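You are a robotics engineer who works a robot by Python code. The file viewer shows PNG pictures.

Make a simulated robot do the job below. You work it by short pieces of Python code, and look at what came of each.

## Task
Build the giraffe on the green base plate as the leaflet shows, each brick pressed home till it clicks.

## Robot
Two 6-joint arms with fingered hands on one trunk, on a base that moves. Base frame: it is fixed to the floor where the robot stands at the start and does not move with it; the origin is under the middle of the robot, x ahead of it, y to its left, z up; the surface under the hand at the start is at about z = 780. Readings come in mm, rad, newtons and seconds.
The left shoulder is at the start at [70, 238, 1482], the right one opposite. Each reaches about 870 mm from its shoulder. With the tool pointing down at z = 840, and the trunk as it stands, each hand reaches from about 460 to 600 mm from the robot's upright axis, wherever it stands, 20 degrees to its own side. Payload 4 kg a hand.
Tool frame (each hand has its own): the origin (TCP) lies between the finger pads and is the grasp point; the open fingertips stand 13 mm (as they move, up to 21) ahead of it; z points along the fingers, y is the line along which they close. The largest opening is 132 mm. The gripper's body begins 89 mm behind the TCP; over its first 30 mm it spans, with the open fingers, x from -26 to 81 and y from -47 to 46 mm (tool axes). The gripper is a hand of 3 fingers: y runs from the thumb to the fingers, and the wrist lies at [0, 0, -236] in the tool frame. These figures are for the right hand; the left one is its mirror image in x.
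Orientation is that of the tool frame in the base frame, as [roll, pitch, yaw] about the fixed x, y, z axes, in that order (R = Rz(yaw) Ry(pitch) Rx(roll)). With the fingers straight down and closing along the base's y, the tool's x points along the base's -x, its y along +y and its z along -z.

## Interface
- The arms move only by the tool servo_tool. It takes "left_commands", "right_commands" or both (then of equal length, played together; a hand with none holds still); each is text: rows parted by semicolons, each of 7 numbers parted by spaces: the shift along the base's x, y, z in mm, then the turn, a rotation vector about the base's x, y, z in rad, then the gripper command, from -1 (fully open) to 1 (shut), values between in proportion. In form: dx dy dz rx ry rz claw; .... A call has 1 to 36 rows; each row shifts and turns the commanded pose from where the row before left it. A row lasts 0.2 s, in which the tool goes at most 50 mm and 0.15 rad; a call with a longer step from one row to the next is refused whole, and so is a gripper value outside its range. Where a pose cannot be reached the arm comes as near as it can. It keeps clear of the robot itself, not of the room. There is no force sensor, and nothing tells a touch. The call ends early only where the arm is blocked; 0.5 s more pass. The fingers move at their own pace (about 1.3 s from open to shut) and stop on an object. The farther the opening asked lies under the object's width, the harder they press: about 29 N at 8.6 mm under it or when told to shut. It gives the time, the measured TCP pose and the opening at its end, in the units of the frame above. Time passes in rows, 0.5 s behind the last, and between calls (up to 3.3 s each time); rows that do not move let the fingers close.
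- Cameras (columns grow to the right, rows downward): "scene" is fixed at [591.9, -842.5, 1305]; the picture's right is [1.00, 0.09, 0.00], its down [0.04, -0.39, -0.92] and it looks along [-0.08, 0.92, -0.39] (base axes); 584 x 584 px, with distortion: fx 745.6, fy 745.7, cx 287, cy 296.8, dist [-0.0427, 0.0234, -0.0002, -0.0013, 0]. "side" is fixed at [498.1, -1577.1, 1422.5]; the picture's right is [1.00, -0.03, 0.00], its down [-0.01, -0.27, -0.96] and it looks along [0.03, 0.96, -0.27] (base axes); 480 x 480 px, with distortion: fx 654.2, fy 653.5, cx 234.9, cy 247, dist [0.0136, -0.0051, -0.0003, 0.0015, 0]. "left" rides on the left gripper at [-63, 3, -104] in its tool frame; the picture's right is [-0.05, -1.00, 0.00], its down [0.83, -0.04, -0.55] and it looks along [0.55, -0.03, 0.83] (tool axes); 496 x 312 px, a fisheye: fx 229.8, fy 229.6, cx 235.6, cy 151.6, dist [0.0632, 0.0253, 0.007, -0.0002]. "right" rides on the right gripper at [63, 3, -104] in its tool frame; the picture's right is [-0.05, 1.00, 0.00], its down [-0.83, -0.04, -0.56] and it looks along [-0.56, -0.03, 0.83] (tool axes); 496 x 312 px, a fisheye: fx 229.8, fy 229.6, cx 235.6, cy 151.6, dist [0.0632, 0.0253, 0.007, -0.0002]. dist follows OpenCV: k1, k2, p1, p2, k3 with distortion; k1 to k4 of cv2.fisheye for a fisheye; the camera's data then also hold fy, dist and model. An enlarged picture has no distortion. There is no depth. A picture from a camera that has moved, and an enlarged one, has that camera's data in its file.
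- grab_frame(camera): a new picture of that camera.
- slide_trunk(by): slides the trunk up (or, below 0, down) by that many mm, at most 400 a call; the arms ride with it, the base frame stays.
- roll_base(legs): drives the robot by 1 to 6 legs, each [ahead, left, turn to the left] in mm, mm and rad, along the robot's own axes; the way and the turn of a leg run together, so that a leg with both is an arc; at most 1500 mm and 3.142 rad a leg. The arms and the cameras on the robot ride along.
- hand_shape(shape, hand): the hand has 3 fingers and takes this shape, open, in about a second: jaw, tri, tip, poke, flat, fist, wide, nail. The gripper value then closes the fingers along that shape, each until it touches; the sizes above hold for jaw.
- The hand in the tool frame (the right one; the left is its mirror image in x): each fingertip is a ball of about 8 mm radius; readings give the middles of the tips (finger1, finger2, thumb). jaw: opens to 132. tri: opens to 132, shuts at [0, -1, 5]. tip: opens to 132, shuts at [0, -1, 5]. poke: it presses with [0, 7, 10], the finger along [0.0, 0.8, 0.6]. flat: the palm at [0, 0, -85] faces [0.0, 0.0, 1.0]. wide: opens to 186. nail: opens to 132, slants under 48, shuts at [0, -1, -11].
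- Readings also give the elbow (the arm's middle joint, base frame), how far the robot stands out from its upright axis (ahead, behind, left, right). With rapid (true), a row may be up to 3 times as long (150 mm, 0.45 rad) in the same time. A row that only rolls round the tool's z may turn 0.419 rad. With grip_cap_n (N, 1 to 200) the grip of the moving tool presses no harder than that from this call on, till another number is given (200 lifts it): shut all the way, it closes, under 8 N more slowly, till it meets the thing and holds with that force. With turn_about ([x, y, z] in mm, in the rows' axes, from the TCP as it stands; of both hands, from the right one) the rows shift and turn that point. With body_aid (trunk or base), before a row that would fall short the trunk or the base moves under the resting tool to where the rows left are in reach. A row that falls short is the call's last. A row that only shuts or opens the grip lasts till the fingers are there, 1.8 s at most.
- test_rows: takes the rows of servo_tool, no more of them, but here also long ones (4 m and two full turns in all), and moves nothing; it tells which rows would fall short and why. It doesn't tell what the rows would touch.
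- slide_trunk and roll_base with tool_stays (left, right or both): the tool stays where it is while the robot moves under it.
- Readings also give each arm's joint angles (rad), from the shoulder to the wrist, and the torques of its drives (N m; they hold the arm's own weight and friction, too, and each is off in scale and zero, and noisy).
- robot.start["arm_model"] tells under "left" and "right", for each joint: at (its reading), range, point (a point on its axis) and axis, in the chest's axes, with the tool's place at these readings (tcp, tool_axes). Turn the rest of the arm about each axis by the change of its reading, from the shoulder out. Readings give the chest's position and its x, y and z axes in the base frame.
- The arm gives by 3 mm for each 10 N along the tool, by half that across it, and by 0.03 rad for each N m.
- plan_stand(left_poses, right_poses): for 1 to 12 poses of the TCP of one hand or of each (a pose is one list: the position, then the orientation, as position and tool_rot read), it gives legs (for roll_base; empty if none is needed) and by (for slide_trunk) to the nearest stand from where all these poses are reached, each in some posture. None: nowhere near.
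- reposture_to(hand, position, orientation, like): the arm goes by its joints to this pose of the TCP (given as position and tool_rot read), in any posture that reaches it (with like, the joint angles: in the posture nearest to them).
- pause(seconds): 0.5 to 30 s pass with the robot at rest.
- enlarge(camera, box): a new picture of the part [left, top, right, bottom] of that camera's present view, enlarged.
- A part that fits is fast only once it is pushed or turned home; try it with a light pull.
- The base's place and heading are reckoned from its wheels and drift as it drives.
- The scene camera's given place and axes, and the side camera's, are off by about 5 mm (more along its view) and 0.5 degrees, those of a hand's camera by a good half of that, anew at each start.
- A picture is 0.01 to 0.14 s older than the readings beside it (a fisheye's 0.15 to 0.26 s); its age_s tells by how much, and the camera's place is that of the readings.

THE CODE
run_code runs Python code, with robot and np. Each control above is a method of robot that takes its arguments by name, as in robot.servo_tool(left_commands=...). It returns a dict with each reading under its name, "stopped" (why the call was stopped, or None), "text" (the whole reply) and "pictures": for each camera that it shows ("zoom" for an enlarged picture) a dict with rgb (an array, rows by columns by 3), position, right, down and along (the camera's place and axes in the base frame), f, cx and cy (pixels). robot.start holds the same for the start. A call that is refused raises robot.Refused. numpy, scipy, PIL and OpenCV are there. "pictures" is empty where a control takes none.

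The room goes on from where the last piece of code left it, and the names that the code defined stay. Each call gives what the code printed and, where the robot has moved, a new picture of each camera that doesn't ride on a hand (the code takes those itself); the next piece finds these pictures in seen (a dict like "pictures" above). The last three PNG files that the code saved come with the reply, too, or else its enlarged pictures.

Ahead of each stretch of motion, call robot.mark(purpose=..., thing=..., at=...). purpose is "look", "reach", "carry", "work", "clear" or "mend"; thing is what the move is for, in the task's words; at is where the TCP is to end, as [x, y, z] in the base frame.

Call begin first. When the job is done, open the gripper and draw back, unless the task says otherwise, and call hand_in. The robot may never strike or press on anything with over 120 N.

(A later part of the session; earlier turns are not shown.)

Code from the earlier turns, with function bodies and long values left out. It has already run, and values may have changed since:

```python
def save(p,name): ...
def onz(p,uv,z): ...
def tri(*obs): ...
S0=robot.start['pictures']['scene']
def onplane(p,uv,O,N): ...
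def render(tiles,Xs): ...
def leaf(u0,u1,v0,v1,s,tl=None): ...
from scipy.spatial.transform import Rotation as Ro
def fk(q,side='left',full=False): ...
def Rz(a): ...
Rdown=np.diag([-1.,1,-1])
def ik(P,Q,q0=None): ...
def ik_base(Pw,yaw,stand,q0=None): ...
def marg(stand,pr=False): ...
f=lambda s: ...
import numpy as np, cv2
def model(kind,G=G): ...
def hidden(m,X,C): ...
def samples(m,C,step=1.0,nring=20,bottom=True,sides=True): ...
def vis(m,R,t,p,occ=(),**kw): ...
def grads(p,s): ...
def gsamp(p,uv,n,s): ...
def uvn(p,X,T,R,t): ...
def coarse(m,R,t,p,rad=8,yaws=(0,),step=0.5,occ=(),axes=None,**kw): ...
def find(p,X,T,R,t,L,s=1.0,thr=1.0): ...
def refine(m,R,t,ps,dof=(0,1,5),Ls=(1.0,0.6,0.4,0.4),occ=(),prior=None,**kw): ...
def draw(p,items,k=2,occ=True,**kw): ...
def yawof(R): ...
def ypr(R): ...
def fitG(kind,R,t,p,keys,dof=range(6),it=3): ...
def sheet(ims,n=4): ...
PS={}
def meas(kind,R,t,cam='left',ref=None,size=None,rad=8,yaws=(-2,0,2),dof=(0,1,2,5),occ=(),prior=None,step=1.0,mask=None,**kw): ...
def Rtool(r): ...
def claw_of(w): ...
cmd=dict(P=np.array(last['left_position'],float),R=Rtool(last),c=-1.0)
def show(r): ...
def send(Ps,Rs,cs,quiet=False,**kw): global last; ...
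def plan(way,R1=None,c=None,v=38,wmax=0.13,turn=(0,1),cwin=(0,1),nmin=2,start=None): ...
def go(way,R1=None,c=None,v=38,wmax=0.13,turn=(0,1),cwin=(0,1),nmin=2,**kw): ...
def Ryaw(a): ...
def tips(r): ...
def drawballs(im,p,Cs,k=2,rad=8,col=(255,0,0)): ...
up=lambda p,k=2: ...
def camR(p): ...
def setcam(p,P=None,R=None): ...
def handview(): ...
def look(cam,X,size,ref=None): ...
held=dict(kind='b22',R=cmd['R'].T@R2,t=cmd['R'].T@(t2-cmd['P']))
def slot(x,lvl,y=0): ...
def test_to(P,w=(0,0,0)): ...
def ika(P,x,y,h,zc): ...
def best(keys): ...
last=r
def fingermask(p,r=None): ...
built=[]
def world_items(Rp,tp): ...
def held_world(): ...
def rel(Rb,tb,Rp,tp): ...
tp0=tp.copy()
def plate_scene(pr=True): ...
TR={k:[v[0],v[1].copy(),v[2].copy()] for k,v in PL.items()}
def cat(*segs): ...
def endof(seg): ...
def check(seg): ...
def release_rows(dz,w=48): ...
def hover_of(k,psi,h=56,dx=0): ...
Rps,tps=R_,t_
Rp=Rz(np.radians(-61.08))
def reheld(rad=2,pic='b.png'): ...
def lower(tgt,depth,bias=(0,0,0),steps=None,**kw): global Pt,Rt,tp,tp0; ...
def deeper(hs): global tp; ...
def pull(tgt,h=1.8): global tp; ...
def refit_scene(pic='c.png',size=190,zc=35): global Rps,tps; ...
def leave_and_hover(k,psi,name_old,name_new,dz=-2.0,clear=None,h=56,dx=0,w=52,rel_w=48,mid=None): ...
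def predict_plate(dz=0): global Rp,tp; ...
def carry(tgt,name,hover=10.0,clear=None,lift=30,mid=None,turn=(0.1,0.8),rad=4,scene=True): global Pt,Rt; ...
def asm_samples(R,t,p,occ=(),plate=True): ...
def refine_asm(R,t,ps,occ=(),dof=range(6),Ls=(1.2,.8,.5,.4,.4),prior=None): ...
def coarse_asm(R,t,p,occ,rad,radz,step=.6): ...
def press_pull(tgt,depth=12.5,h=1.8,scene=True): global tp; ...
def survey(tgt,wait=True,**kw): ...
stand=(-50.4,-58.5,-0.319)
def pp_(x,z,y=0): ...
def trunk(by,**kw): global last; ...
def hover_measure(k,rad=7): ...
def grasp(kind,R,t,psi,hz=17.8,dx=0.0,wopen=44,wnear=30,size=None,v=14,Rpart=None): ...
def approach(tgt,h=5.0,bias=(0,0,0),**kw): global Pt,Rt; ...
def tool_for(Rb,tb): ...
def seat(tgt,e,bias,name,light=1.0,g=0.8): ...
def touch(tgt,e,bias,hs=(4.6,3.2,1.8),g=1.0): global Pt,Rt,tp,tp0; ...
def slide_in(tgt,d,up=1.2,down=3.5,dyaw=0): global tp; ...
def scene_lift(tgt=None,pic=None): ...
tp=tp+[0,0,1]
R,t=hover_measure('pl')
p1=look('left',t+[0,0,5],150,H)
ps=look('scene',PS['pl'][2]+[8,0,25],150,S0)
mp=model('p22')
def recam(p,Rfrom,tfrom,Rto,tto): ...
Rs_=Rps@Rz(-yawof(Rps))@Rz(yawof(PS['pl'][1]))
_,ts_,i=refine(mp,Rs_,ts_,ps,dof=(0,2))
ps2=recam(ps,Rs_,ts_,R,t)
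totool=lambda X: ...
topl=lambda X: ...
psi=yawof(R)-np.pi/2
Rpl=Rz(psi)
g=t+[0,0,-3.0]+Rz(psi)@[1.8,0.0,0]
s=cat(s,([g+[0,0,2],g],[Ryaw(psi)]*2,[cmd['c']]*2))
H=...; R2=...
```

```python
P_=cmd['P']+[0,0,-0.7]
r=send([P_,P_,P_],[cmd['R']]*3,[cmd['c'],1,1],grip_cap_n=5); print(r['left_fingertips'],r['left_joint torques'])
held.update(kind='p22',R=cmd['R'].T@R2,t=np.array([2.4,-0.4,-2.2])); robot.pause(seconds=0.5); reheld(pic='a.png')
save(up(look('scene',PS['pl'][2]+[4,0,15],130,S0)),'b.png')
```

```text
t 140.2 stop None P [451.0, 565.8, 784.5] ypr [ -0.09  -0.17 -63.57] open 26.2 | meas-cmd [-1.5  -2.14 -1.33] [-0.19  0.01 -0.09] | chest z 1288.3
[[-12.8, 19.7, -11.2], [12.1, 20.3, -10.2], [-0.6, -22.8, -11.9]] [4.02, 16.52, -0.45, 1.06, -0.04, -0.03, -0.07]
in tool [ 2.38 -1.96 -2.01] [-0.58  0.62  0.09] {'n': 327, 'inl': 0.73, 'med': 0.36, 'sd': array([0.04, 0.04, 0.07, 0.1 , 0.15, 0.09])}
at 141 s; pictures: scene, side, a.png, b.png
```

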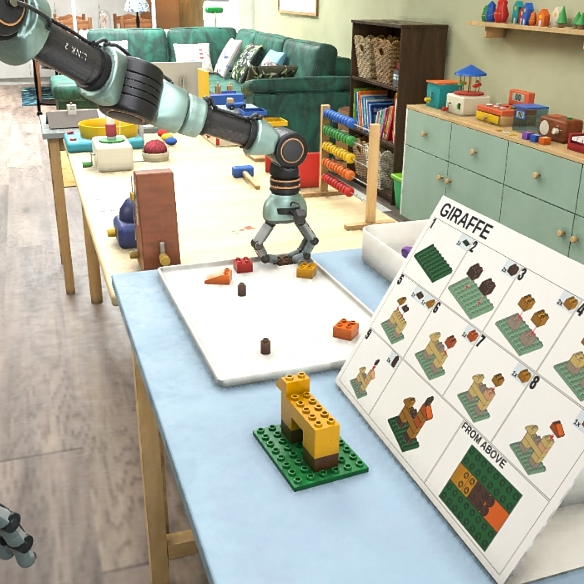

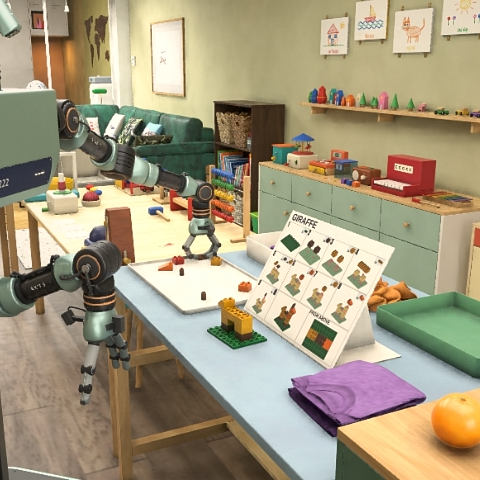

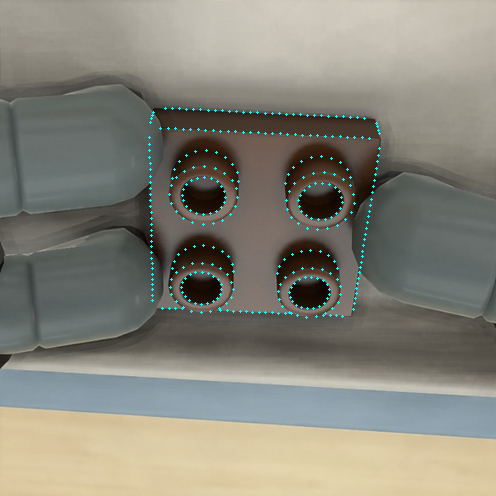

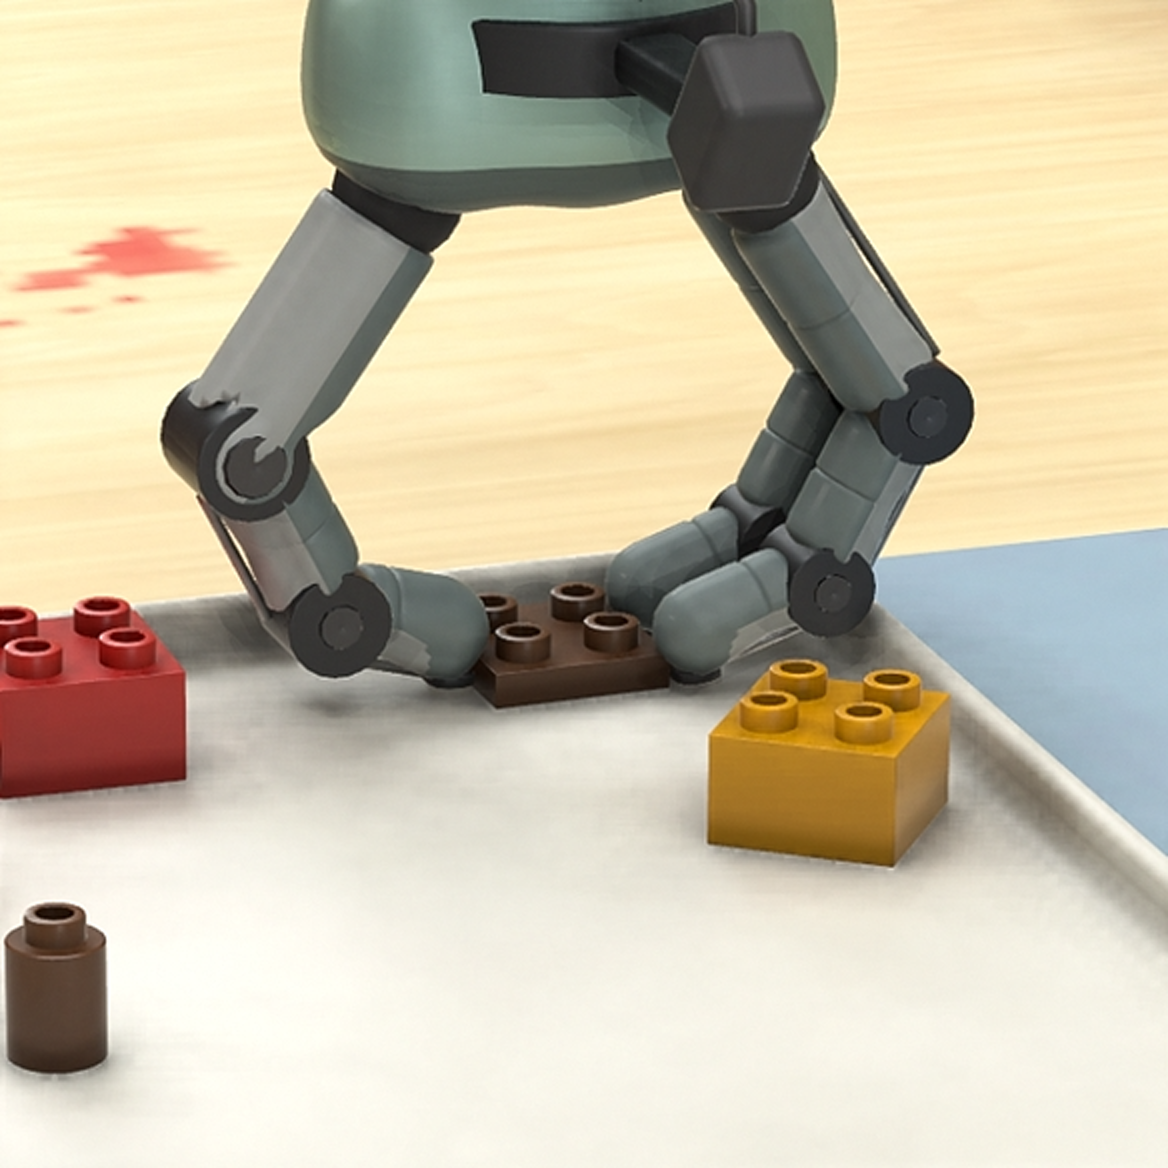

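```python
predict_plate(); tgt=(np.eye(3),slot(0,3)); Pt,Rt=tool_for(Rp@tgt[0],tp+Rp@tgt[1])
robot.mark(purpose='carry',thing='thin brown 2x2 plate',at=list(Pt))
P_=cmd['P']; r=send([P_+[0,0,4],P_+[0,0,10]],[cmd['R']]*2,[1]*2); print(r['left_fingertips'])
robot.pause(seconds=0.5); reheld(pic=None); robot.pause(seconds=1.5); reheld(pic='a.png')
save(up(look('scene',PS['pl'][2]+[4,0,15],130,S0)),'b.png')
```

```text
t 141.6 stop None P [452.8, 567.2, 794.8] ypr [  0.03  -0.17 -63.57] open 25.2 | meas-cmd [ 0.3  -0.74 -1.03] [-0.14 -0.11 -0.09] | chest z 1288.6
[[-12.4, 18.8, -11.6], [12.5, 19.2, -10.3], [-0.6, -22.8, -11.9]]
in tool [ 2.73 -1.91 -0.35] [-1.22  0.52 -0.54] {'n': 321, 'inl': 0.72, 'med': 0.39, 'sd': array([0.04, 0.05, 0.08, 0.09, 0.11, 0.07])}
in tool [ 2.78 -1.89 -0.24] [-1.24  0.54 -0.52] {'n': 333, 'inl': 0.71, 'med': 0.42, 'sd': array([0.04, 0.05, 0.08, 0.09, 0.11, 0.06])}
at 144 s; pictures: scene, side, a.png, b.png
```

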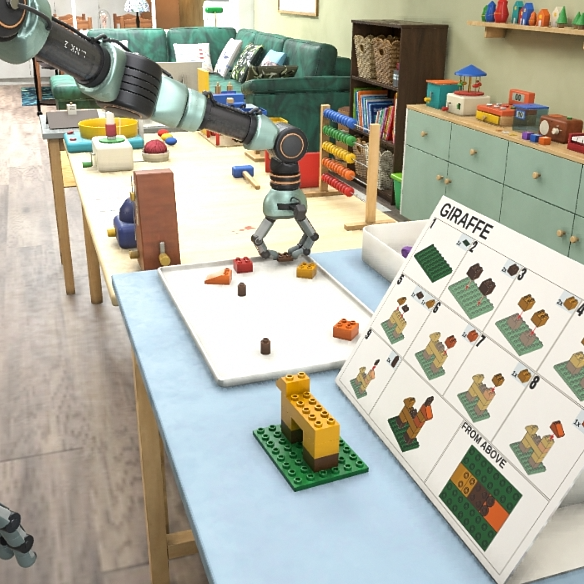

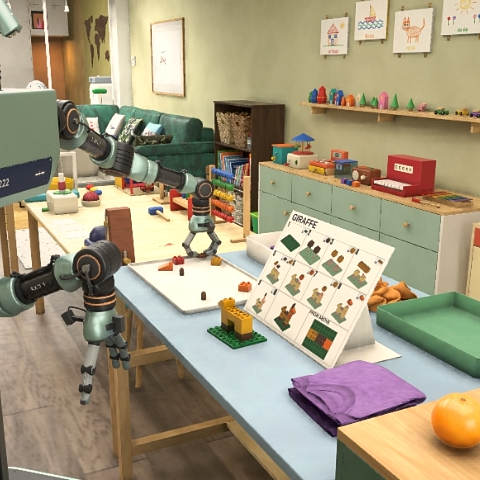

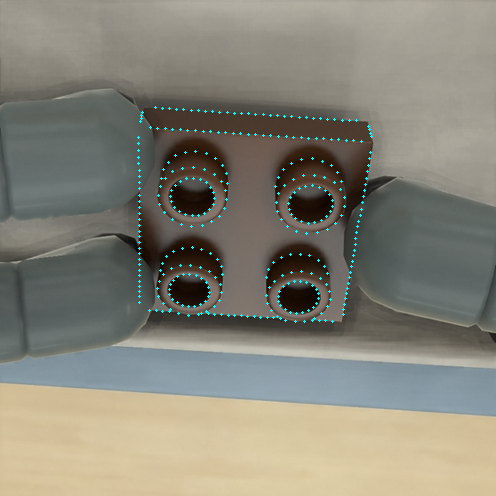

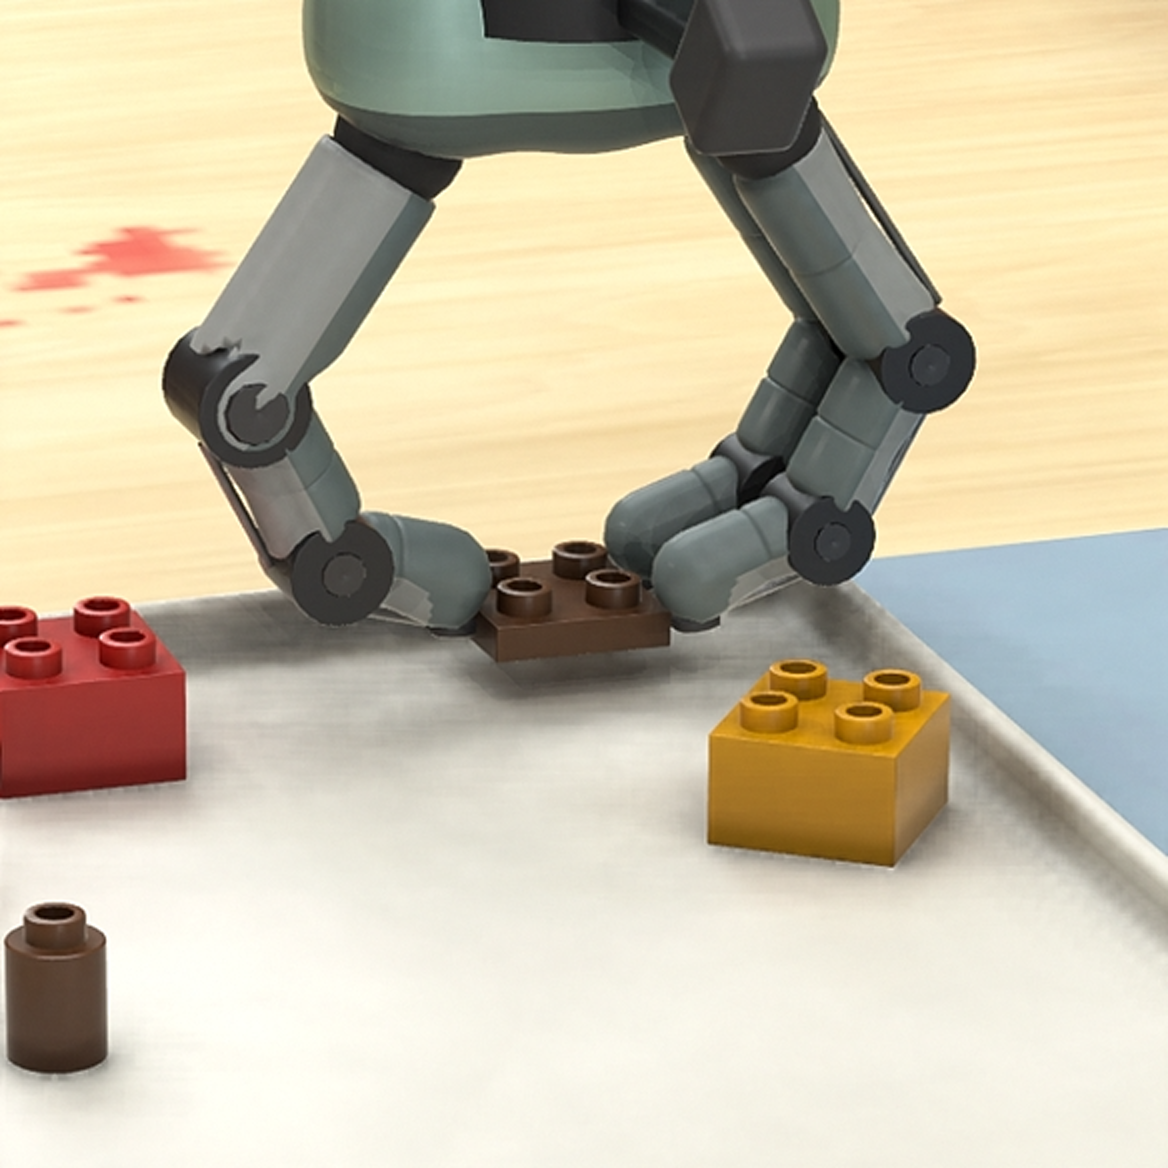

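```python
for _ in range(2):
    r=robot.pause(seconds=2); reheld(pic='a.png'); print(r['left_opening'],r['left_fingertips'])
```

```text
in tool [ 2.78 -1.88 -0.25] [-1.24  0.52 -0.52] {'n': 330, 'inl': 0.72, 'med': 0.41, 'sd': array([0.04, 0.05, 0.08, 0.09, 0.11, 0.06])}
25.2 [[-12.4, 18.8, -11.6], [12.5, 19.2, -10.3], [-0.6, -22.8, -11.9]]
in tool [ 2.79 -1.89 -0.24] [-1.27  0.53 -0.51] {'n': 332, 'inl': 0.71, 'med': 0.44, 'sd': array([0.04, 0.05, 0.08, 0.09, 0.12, 0.07])}
25.2 [[-12.4, 18.8, -11.6], [12.5, 19.2, -10.3], [-0.6, -22.8, -11.9]]
at 148 s; pictures: scene, side, a.png
```

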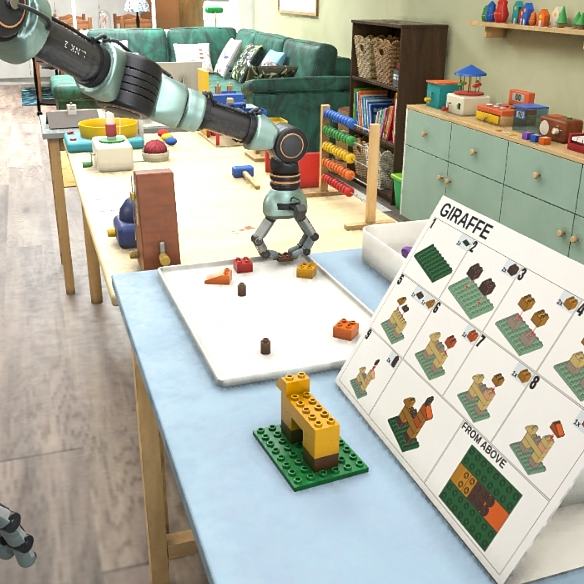

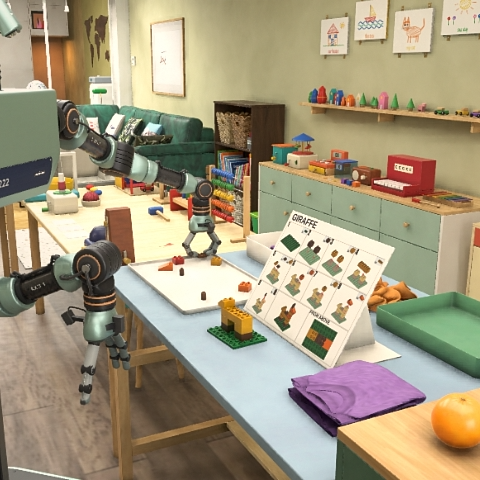

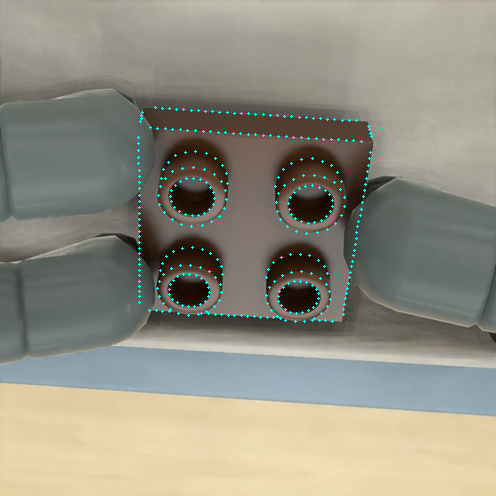

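```python
Pt,Rt=tool_for(Rp@tgt[0],tp+Rp@(tgt[1]+[-0.4,0,0])); P0=cmd['P']; print(Pt)
ux=Rp[:,0]
way=[P0+[2,-4,18],np.array([482,500,836.]),np.array([520,330,846.]),np.array([520,130,876.]),Pt-ux*75+[0,0,39],Pt-ux*14+[0,0,37],Pt+[0,0,9]]
s=plan(way,Rt,v=36)
print(len(s[0]),[int(ika(p,*stand,1288)[0]) for p in s[0]])
tl=[(Rp.T@(p-tp)).round(0) for p in s[0][-12:]]; print(tl)
if check(s):
    r=send(*s); print(r['left_joint torques'],r['left_fingertips']); e=survey(tgt,rad=4)
```

```text
[552.55 -86.1  847.05]
28 [20, 16, 13, 11, 10, 10, 12, 15, 20, 25, 31, 37, 43, 52, 51, 30, 13, 0, -7, -10, -10, -7, 0, 11, 21, 19, 19, 19]
[array([-210.,   83.,   92.]), array([-181.,   67.,   95.]), array([-153.,   50.,   98.]), array([-127.,   34.,  100.]), array([-102.,   19.,  102.]), array([-80.,   6., 103.]), array([-58.,  -2., 103.]), array([-33.,  -1., 102.]), array([-15.,   2., 101.]), array([-6.,  2., 96.]), array([-0.,  2., 83.]), array([ 2.,  2., 73.])]
left hand would fall short: row 19, 21 (row 19: joint 5 at its end (1 is at the shoulder); short by 10.0 mm and 0.0 rad; another posture of the arm reaches the last pose; with body_aid the robot looks for a place from which the rows are in reach)
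left fingertips at the last pose, as now bent (base frame): [[574.0, -88.0, 865.0], [562.0, -67.0, 865.0], [532.0, -99.0, 865.0]]
at 148 s; pictures: scene, side
```

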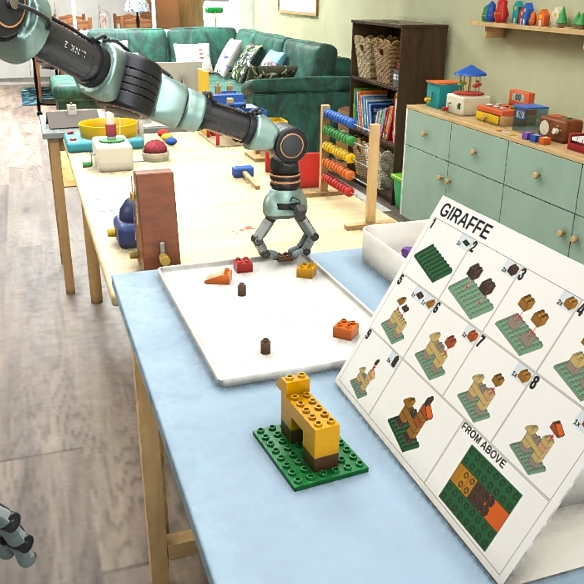

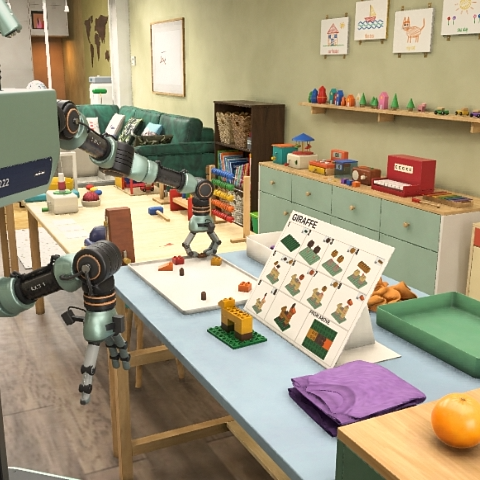

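```python
trunk(37); P0=cmd['P']
way=[np.array([482,500,842.]),np.array([516,330,852.]),np.array([516,130,878.]),Pt-ux*75+[0,0,39],Pt-ux*14+[0,0,37],Pt+[0,0,9]]
s=plan(way,Rt,v=38)
print(len(s[0]),[int(ika(p,*stand,1325)[0]) for p in s[0]])
if check(s):
    r=send(*s); print(r['left_joint torques'],r['left_fingertips']); e=survey(tgt,rad=4)
```

```text
t 148.7 stop None P [451.9, 567.9, 829.8] ypr [ -0.09  -0.17 -63.57] open 25.2 | meas-cmd [-0.6  -0.04 -3.03] [-0.19  0.01 -0.09] | chest z 1324.7
26 [23, 23, 22, 22, 22, 23, 26, 30, 35, 40, 46, 54, 63, 66, 48, 34, 25, 20, 19, 22, 27, 26, 23, 22, 22, 23]
t 155.0 stop None P [553.4, -86.5, 855.1] ypr [  1.24   0.06 -60.02] open 25.4 | meas-cmd [ 0.85 -0.4  -0.95] [0.12 0.1  0.18] | chest z 1323.8
[13.67, -2.49, -0.42, 6.57, 0.1, 0.08, -0.06] [[-12.4, 18.8, -11.6], [12.5, 19.2, -10.3], [-0.6, -22.8, -11.9]]
hand: err [-0.91 -0.26  8.89] ypr [0.6  0.58 0.2 ] | plate [549.99 -85.33 783.06] [ -0.12   0.13 -60.75] 0.81 | in tool [ 2.7  -1.95  0.21] [-0.79  0.79 -0.36] 0.72
scene: err [-0.77 -0.01  9.65] ypr [ 0.56 -0.37  0.37] 0.77 | plate [549.44 -79.84 774.7 ] [ -0.51  -0.12 -60.84] 0.77
at 156 s; pictures: scene, side, a.png
```

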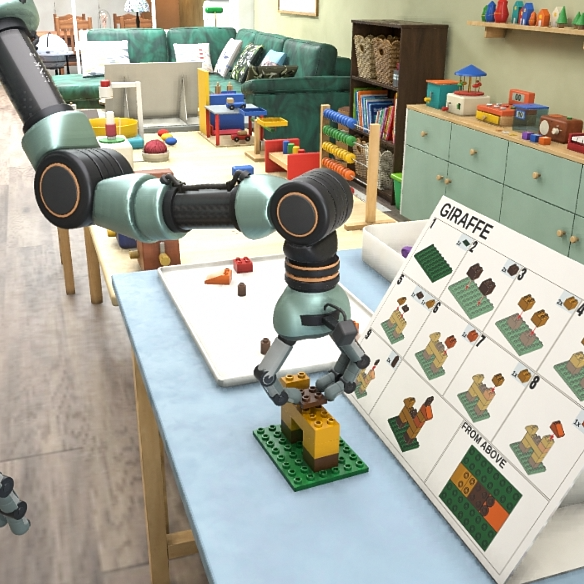

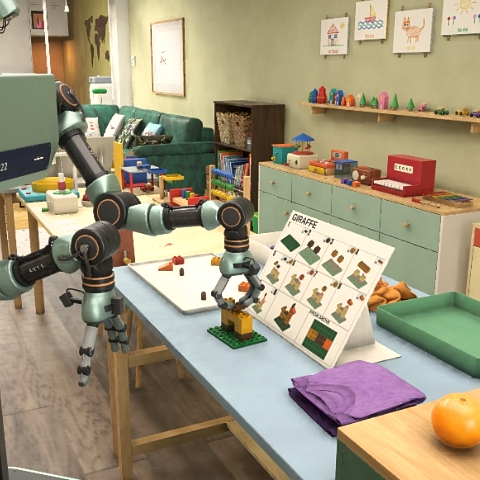

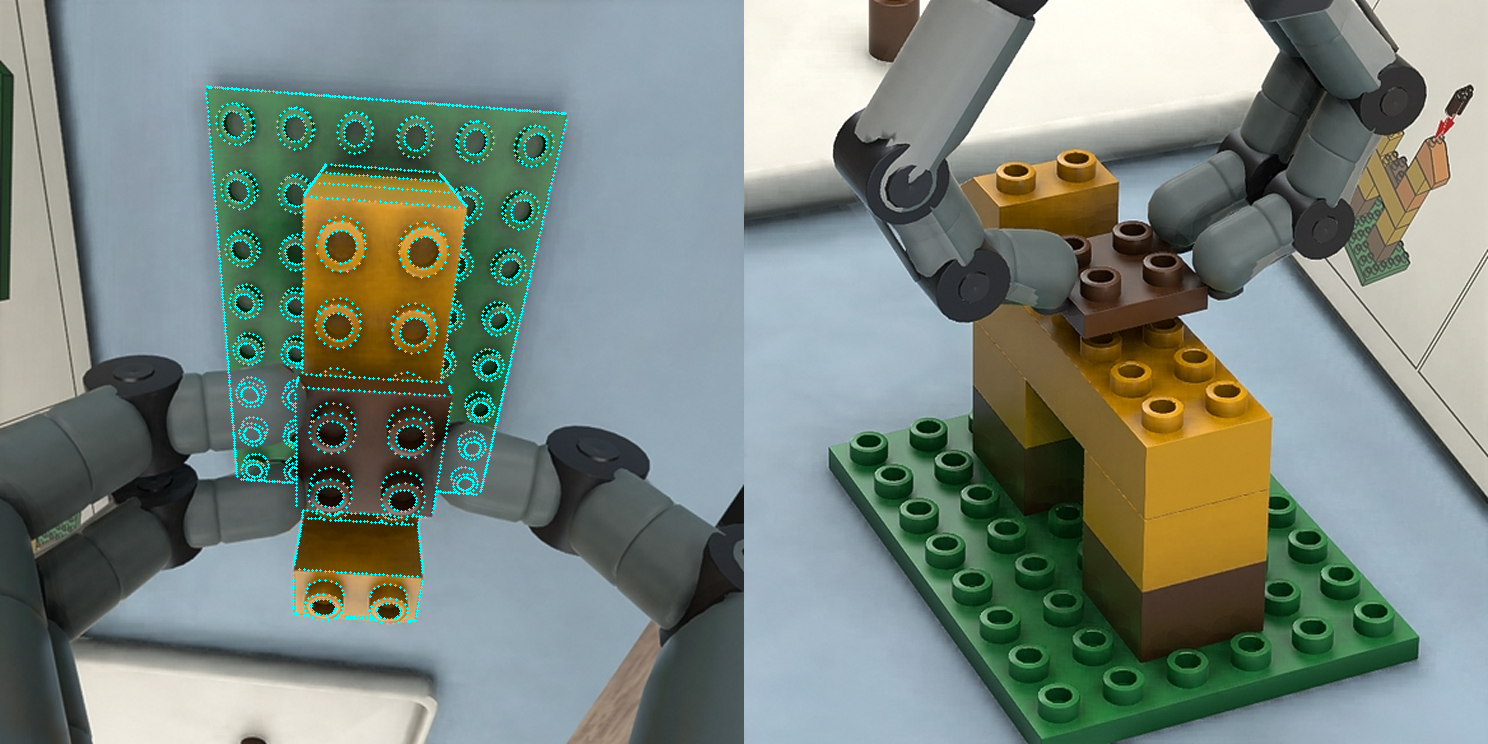

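```python
robot.mark(purpose='work',thing='press thin brown 2x2 plate home',at=list(Pt))
BP=np.array([-0.55,-0.05,-0.6])
lower(tgt,-1,bias=BP,steps=[7,5,3.2,1.5]); tp=tp0-[0,0,1.5]; e=survey(tgt); print('give',tp0-tp)
```

```text
t 156.6 stop None P [552.5, -87.2, 848.2] ypr [  0.49  -0.17 -59.97] open 25.4 | meas-cmd [-0.39 -0.9   0.15] [-0.05  0.18  0.33] | chest z 1323.9
[12.96, -1.74, -0.55, 6.14, -0.19, 0.06, -0.05] [[-12.4, 18.8, -11.6], [12.5, 19.2, -10.3], [-0.6, -22.8, -11.9]]
hand: err [-0.71 -0.08  2.65] ypr [-0.18  0.84  0.12] | plate [550.09 -85.37 781.55] [ -0.05   0.19 -60.72] 0.81 | in tool [ 2.69 -1.99 -0.03] [-0.9   1.25 -0.32] 0.73
scene: err [-0.55  0.18  3.27] ypr [-0.18 -0.01  0.27] 0.76 | plate [549.22 -80.1  774.7 ] [ -0.51  -0.12 -60.73] 0.76
give [-0.1   0.04  1.51]
at 157 s; pictures: scene, side, a.png
```

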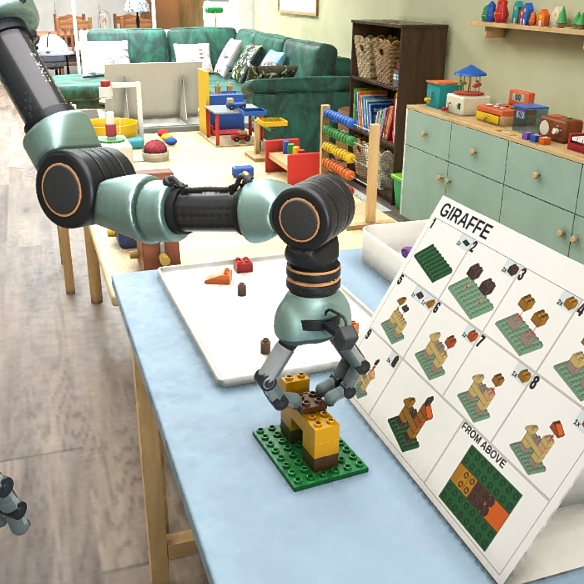

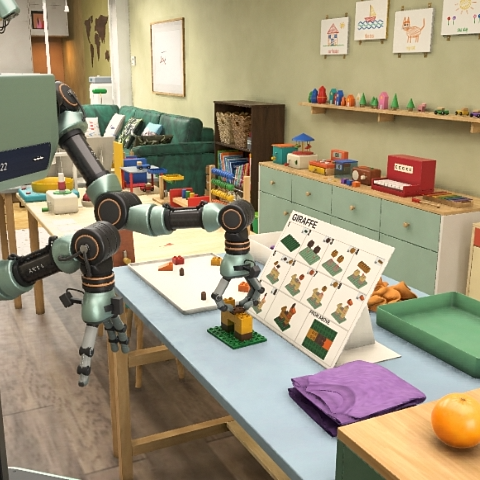

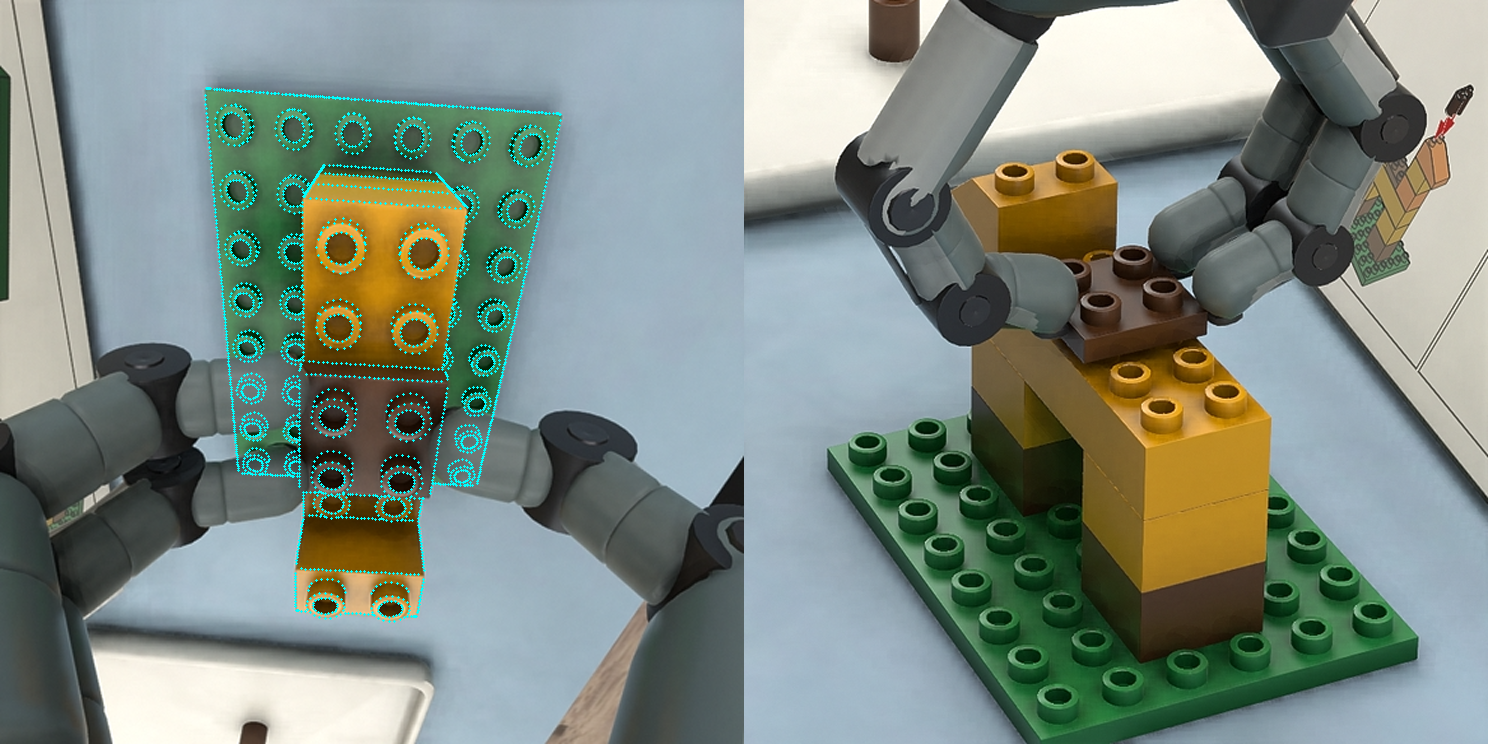

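```python
P_=cmd['P']; hs=[1.5,3.5,5.5,7.5,9.5,11]
r=send([P_-[0,0,h] for h in hs],[cmd['R']]*len(hs),[1]*len(hs),grip_cap_n=20); print(r['left_joint torques'],r['left_fingertips'])
tp=tp-[0,0,6.5]; e=survey(tgt,radz=4,radb=3); print('give',tp0-tp)
```

```text
t 158.5 stop None P [553.1, -88.0, 844.3] ypr [  0.72  -0.4  -59.97] open 24.4 | meas-cmd [ 0.21 -1.7   7.25] [-0.13 -0.13  0.33] | chest z 1323.6
[7.33, -1.61, -0.53, 1.1, 0.23, 0.77, 0.01] [[-12.4, 18.8, -11.6], [12.5, 19.2, -10.3], [0.9, -22.8, -12.8]]
hand: err [-0.78 -0.05 -0.88] ypr [0.04 0.98 0.04] | plate [549.61 -85.22 774.26] [ -0.25   0.42 -60.7 ] 0.82 | in tool [ 2.88 -2.09 -0.22] [-0.87  1.62 -0.39] 0.74
scene: err [-0.6   0.26 -0.28] ypr [-0.12  0.15  0.36] 0.86 | plate [550.1  -80.74 774.7 ] [ -0.51  -0.12 -60.69] 0.77
give [ 0.38 -0.11  8.8 ]
at 159 s; pictures: scene, side, a.png
```

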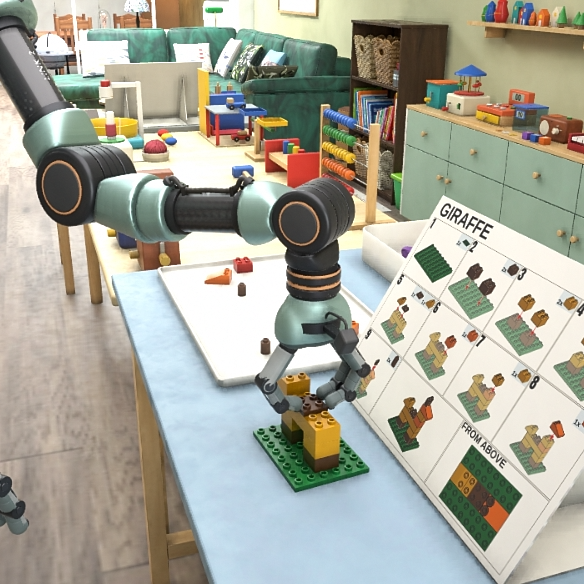

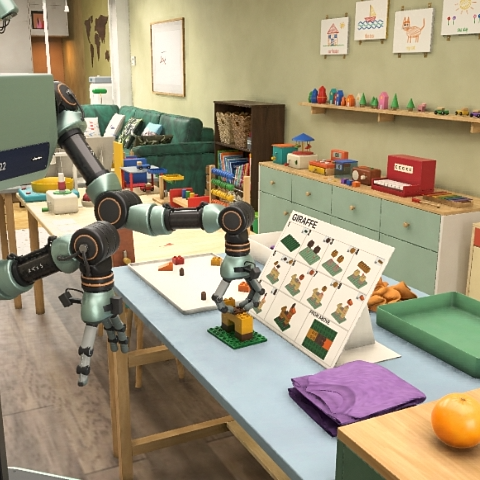

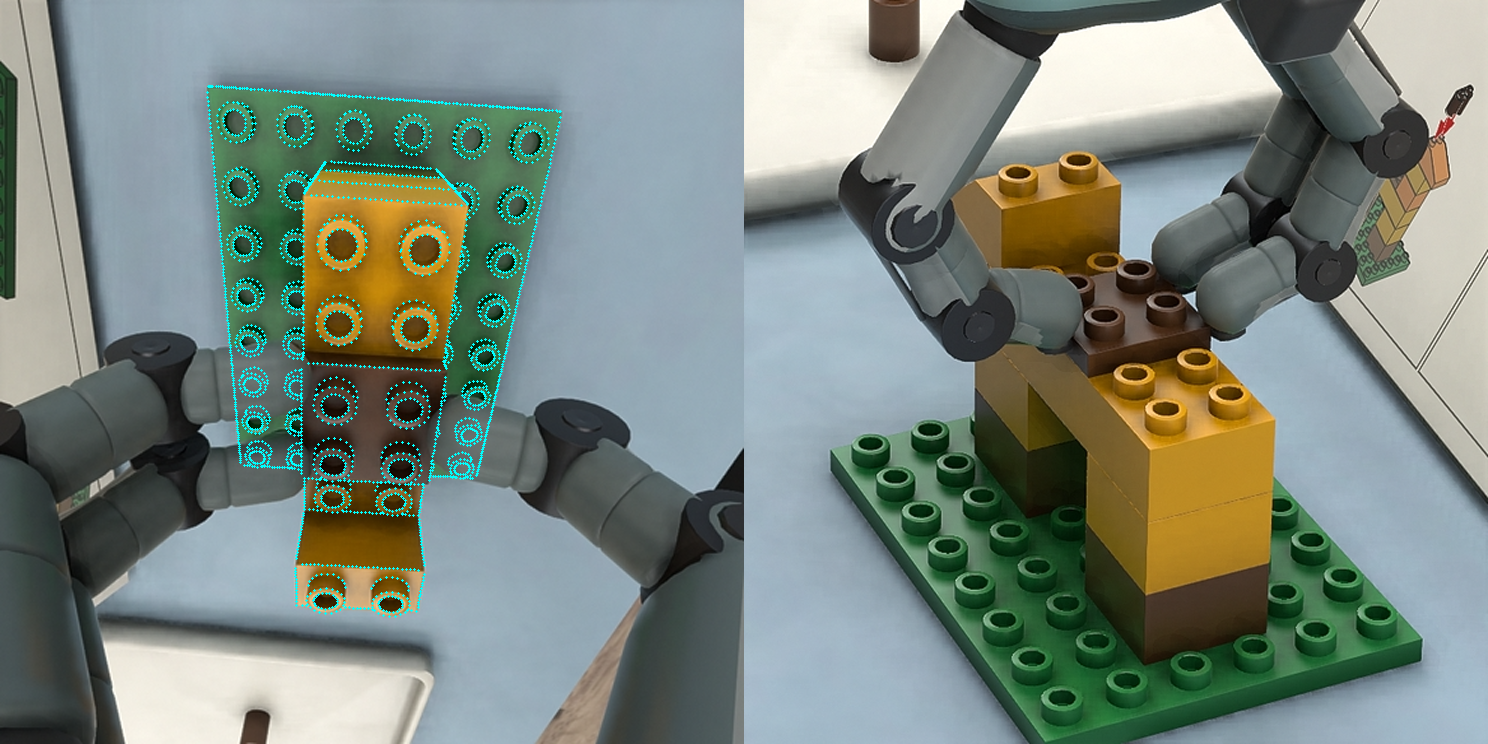

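```python
e=press_pull(tgt,depth=12,h=2.6,scene=False); print(last['left_opening'],last['left_fingertips']); scene_lift(tgt,'b.png')
```

```text
t 160.9 stop None P [553.6, -86.5, 848.0] ypr [  0.55  -0.17 -59.97] open 22.2 | meas-cmd [ 0.71 -0.2  -1.15] [-0.02  0.13  0.33] | chest z 1324.9
[13.36, -3.32, -0.48, 7.71, -0.05, 0.07, -0.03]
hand: err [-0.78 -0.13 -0.83] ypr [-0.23  0.91  0.15] | plate [551.21 -85.14 785.24] [  1.2   -0.16 -60.67] 0.83 | in tool [ 2.82 -2.34  0.87] [ 0.3   0.96 -0.22] 0.77
plate lifted by 2.182021848237355
22.2 [[-12.4, 18.8, -11.6], [12.5, 19.2, -10.3], [0.1, -22.5, -12.0]]
scene: plate moved [0.96 0.   3.02] ypr [ 1.22 -0.31  0.03] {'inl': 0.78} | left end up 2.68 right end up 3.36
at 161 s; pictures: scene, side, a.png, b.png
```

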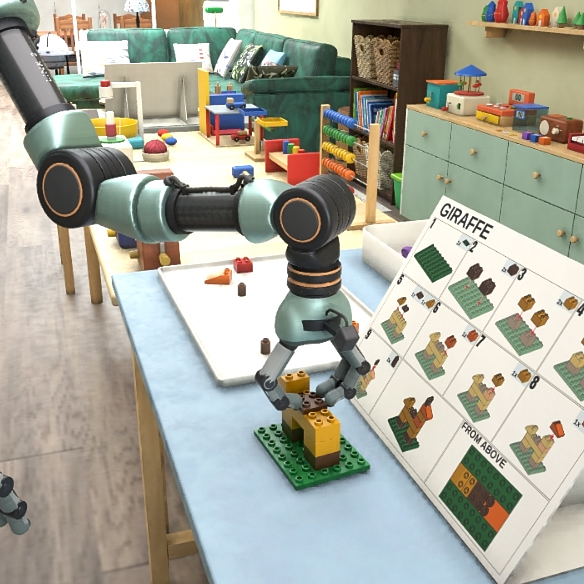

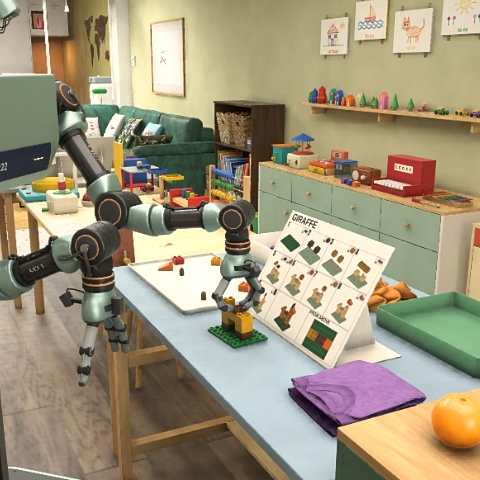

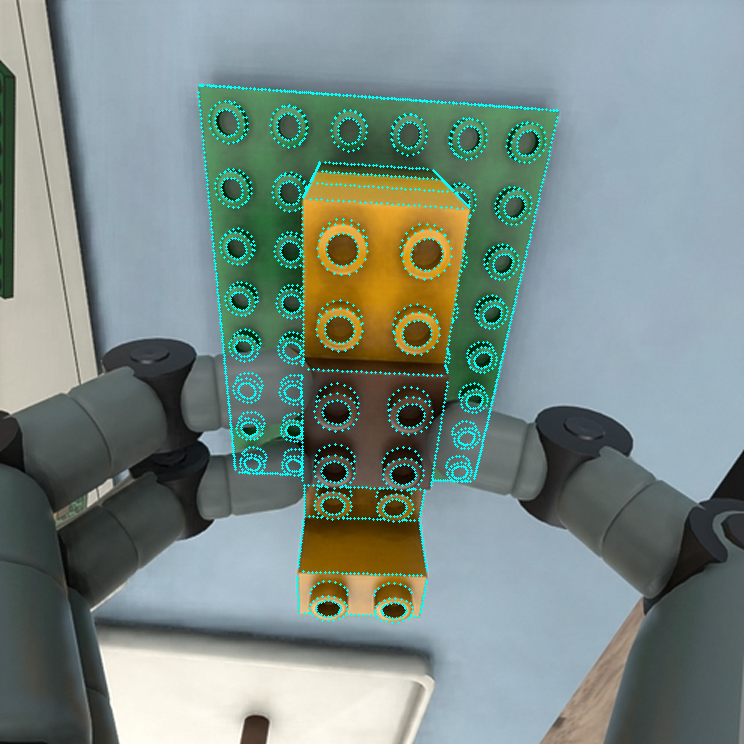

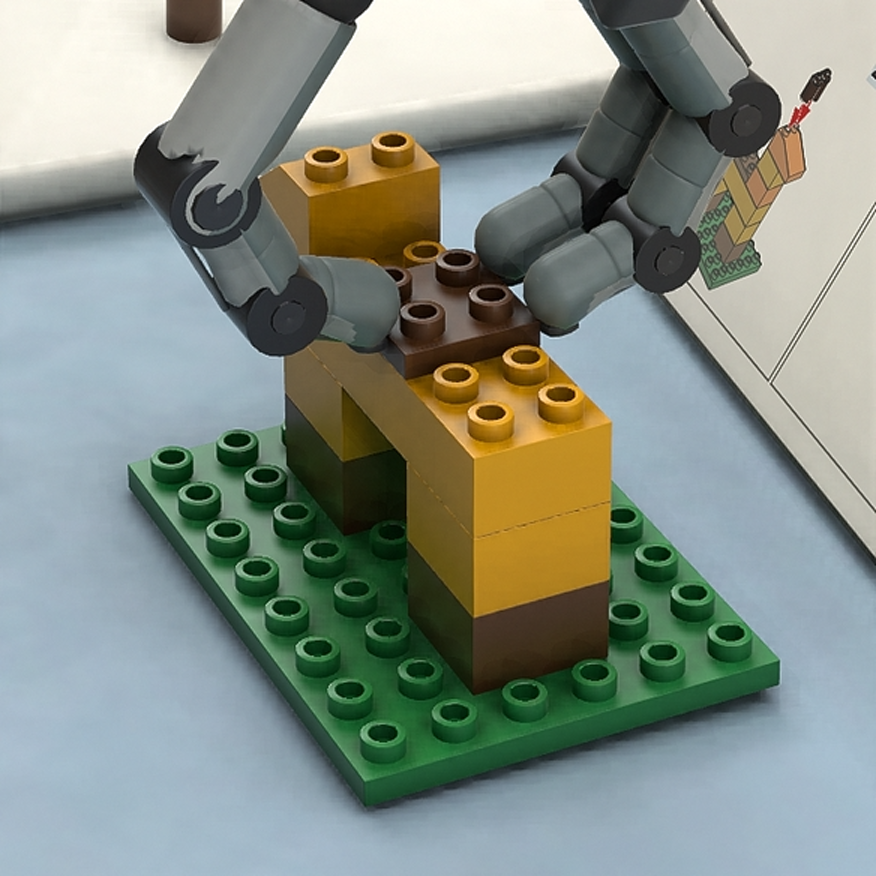

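```python
built.append(('p22',np.eye(3),slot(0,3)))
s1=release_rows(-3.0,44); e=endof(s1); P0=e['P']
s2=plan([P0+[0,0,30],P0+[-6,10,54]],start=e,c=claw_of(70),v=24,cwin=(0.4,1))
robot.mark(purpose='clear',thing='thin brown 2x2 plate',at=list(s2[0][-1])); send(*cat(s1,s2),grip_cap_n=200)
psi=yawof(TR['or'][1])-np.pi/2; dTR=np.array([0,-3.7,2.5]); hv=hover_of('or',psi,56)+dTR
robot.mark(purpose='reach',thing='orange 2x2 brick',at=list(hv-[0,0,38]))
r=robot.hand_shape(shape='jaw',hand='left'); cmd['c']=-1.0
s=plan([np.array([528,20,898.]),np.array([535,130,888.]),hv+[-10,-22,20],hv],Ryaw(psi),claw_of(50),turn=(0.3,0.95),cwin=(0,0.25),v=32)
if check(s):
    r=send(*s); R,t=hover_measure('or'); refit_scene();
```

```text
t 163.8 stop None P [548.2, -76.8, 897.9] ypr [  0.55  -0.29 -59.97] open 85.1 | meas-cmd [ 1.31 -0.5  -2.25] [-0.12  0.07  0.33] | chest z 1325.0
t 169.0 stop None P [585.0, 236.1, 844.0] ypr [ -0.15  -0.11 -22.55] open 50.3 | meas-cmd [-0.56  0.52 -1.5 ] [-0.18 -0.05  0.05] | chest z 1325.0
or [587.03 240.77 789.11] [1.47 1.49 2.11] [ 0.    0.   67.35] {'n': 380, 'inl': 0.72, 'med': 0.33, 'sd': array([0.03, 0.01, 0.07, 0.03])}
scene plate [549.87 -79.9  774.7 ] [ -0.51  -0.12 -60.67] 0.87
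    b22 [-32.     0.     6.25] dx,dz [-0.05  0.49] 0.95
    b22 [32.    0.    6.25] dx,dz [0.05 0.41] 0.93
    b22 [-32.     0.    25.45] dx,dz [-0.04  0.45] 0.87
    b22 [32.    0.   25.45] dx,dz [0.06 0.31] 0.78
    b26 [ 0.    0.   44.65] dx,dz [0.07 0.09] 0.87
    s22 [-48.     0.    63.85] dx,dz [-0.09  0.4 ] 0.88
    p22 [ 0.    0.   63.85] dx,dz [0.07 0.3 ] 0.78
at 169 s; pictures: scene, side, a.png, c.png
```

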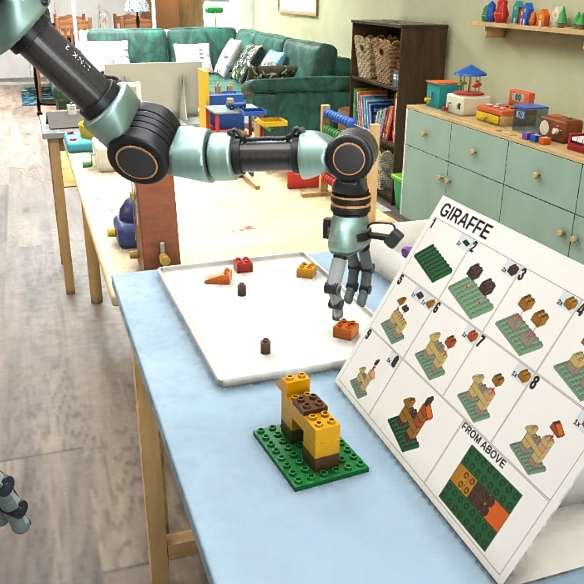

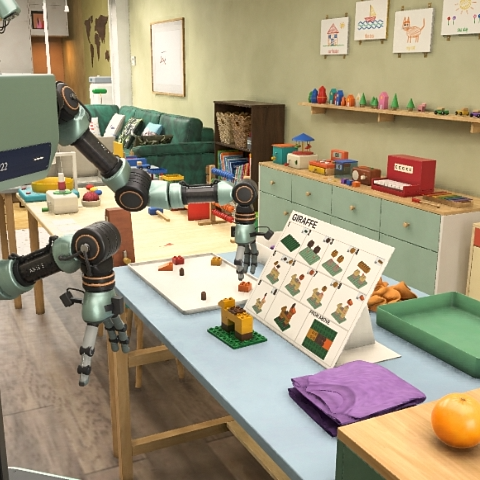

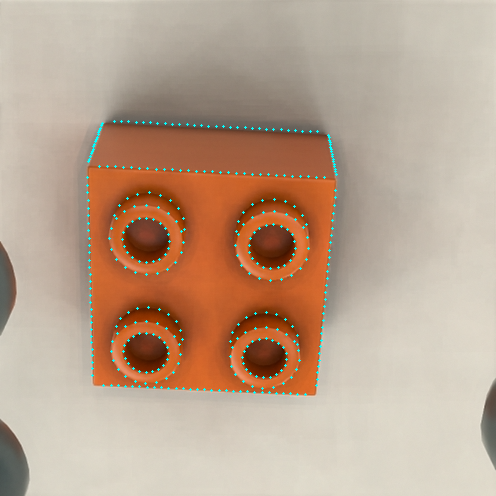

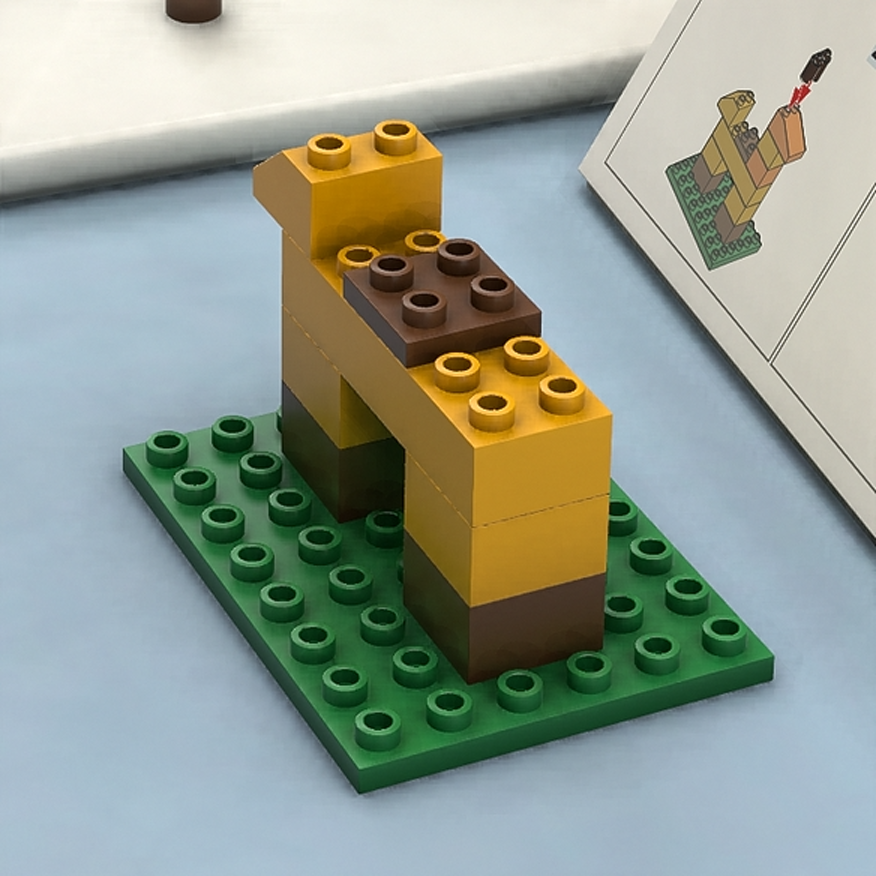

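```python
r=grasp('b22',R,t,yawof(R)-np.pi/2,hz=17.8)
if abs(held['t'][2]-17.6)<2 and 27<r['left_opening']<32:
    ref_h=np.array([550.0,-85.3,783.1]); ref_s=np.array([549.44,-79.84,774.7]); ref_dyaw=np.radians(0.08)
    predict_plate(); tgt=(np.eye(3),slot(32,3)); BIAS=np.array([0.8,0,0]); e=carry(tgt,'orange 2x2 brick',hover=10.5,mid=[(545,180,872),(528,90,896)],clear=901,turn=(0.05,0.55))
```

```text
t 171.8 stop None P [587.1, 240.9, 805.0] ypr [ -0.15  -0.06 -22.55] open 29.9 | meas-cmd [-0.26 -0.38 -1.91] [-0.16  0.    0.1 ] | chest z 1325.0
[[-12.1, 22.6, 5.5], [12.4, 21.6, 4.7], [0.3, -20.2, 3.1]]
in tool [ 0.6   0.22 16.97] [-1.17  1.16 -0.25] {'n': 358, 'inl': 0.83, 'med': 0.21, 'sd': array([0.03, 0.03, 0.04, 0.07, 0.04, 0.04])}
t 176.3 stop None P [566.4, -114.8, 872.4] ypr [  1.12  -0.69 -60.02] open 29.6 | meas-cmd [ 0.16 -0.25 -2.02] [0.   0.05 0.25] | chest z 1324.4
[13.67, -2.76, -0.48, 7.36, 0.11, 0.01, -0.08] [[-12.1, 22.6, 5.5], [12.1, 22.5, 4.4], [0.3, -20.2, 3.1]]
hand: err [ 1.03 -0.65  9.82] ypr [-0.61 -0.26  0.24] | plate [550.63 -84.96 783.64] [ -0.15   0.14 -60.59] 0.83 | in tool [ 0.45  0.12 17.19] [-1.92  0.59 -0.09] 0.85
scene: err [ 1.11 -0.52 10.24] ypr [-0.57 -0.88  0.35] 0.76 | plate [549.88 -79.77 774.7 ] [ -0.51  -0.12 -60.65] 0.72
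at 177 s; pictures: scene, side, b.png, a.png
```

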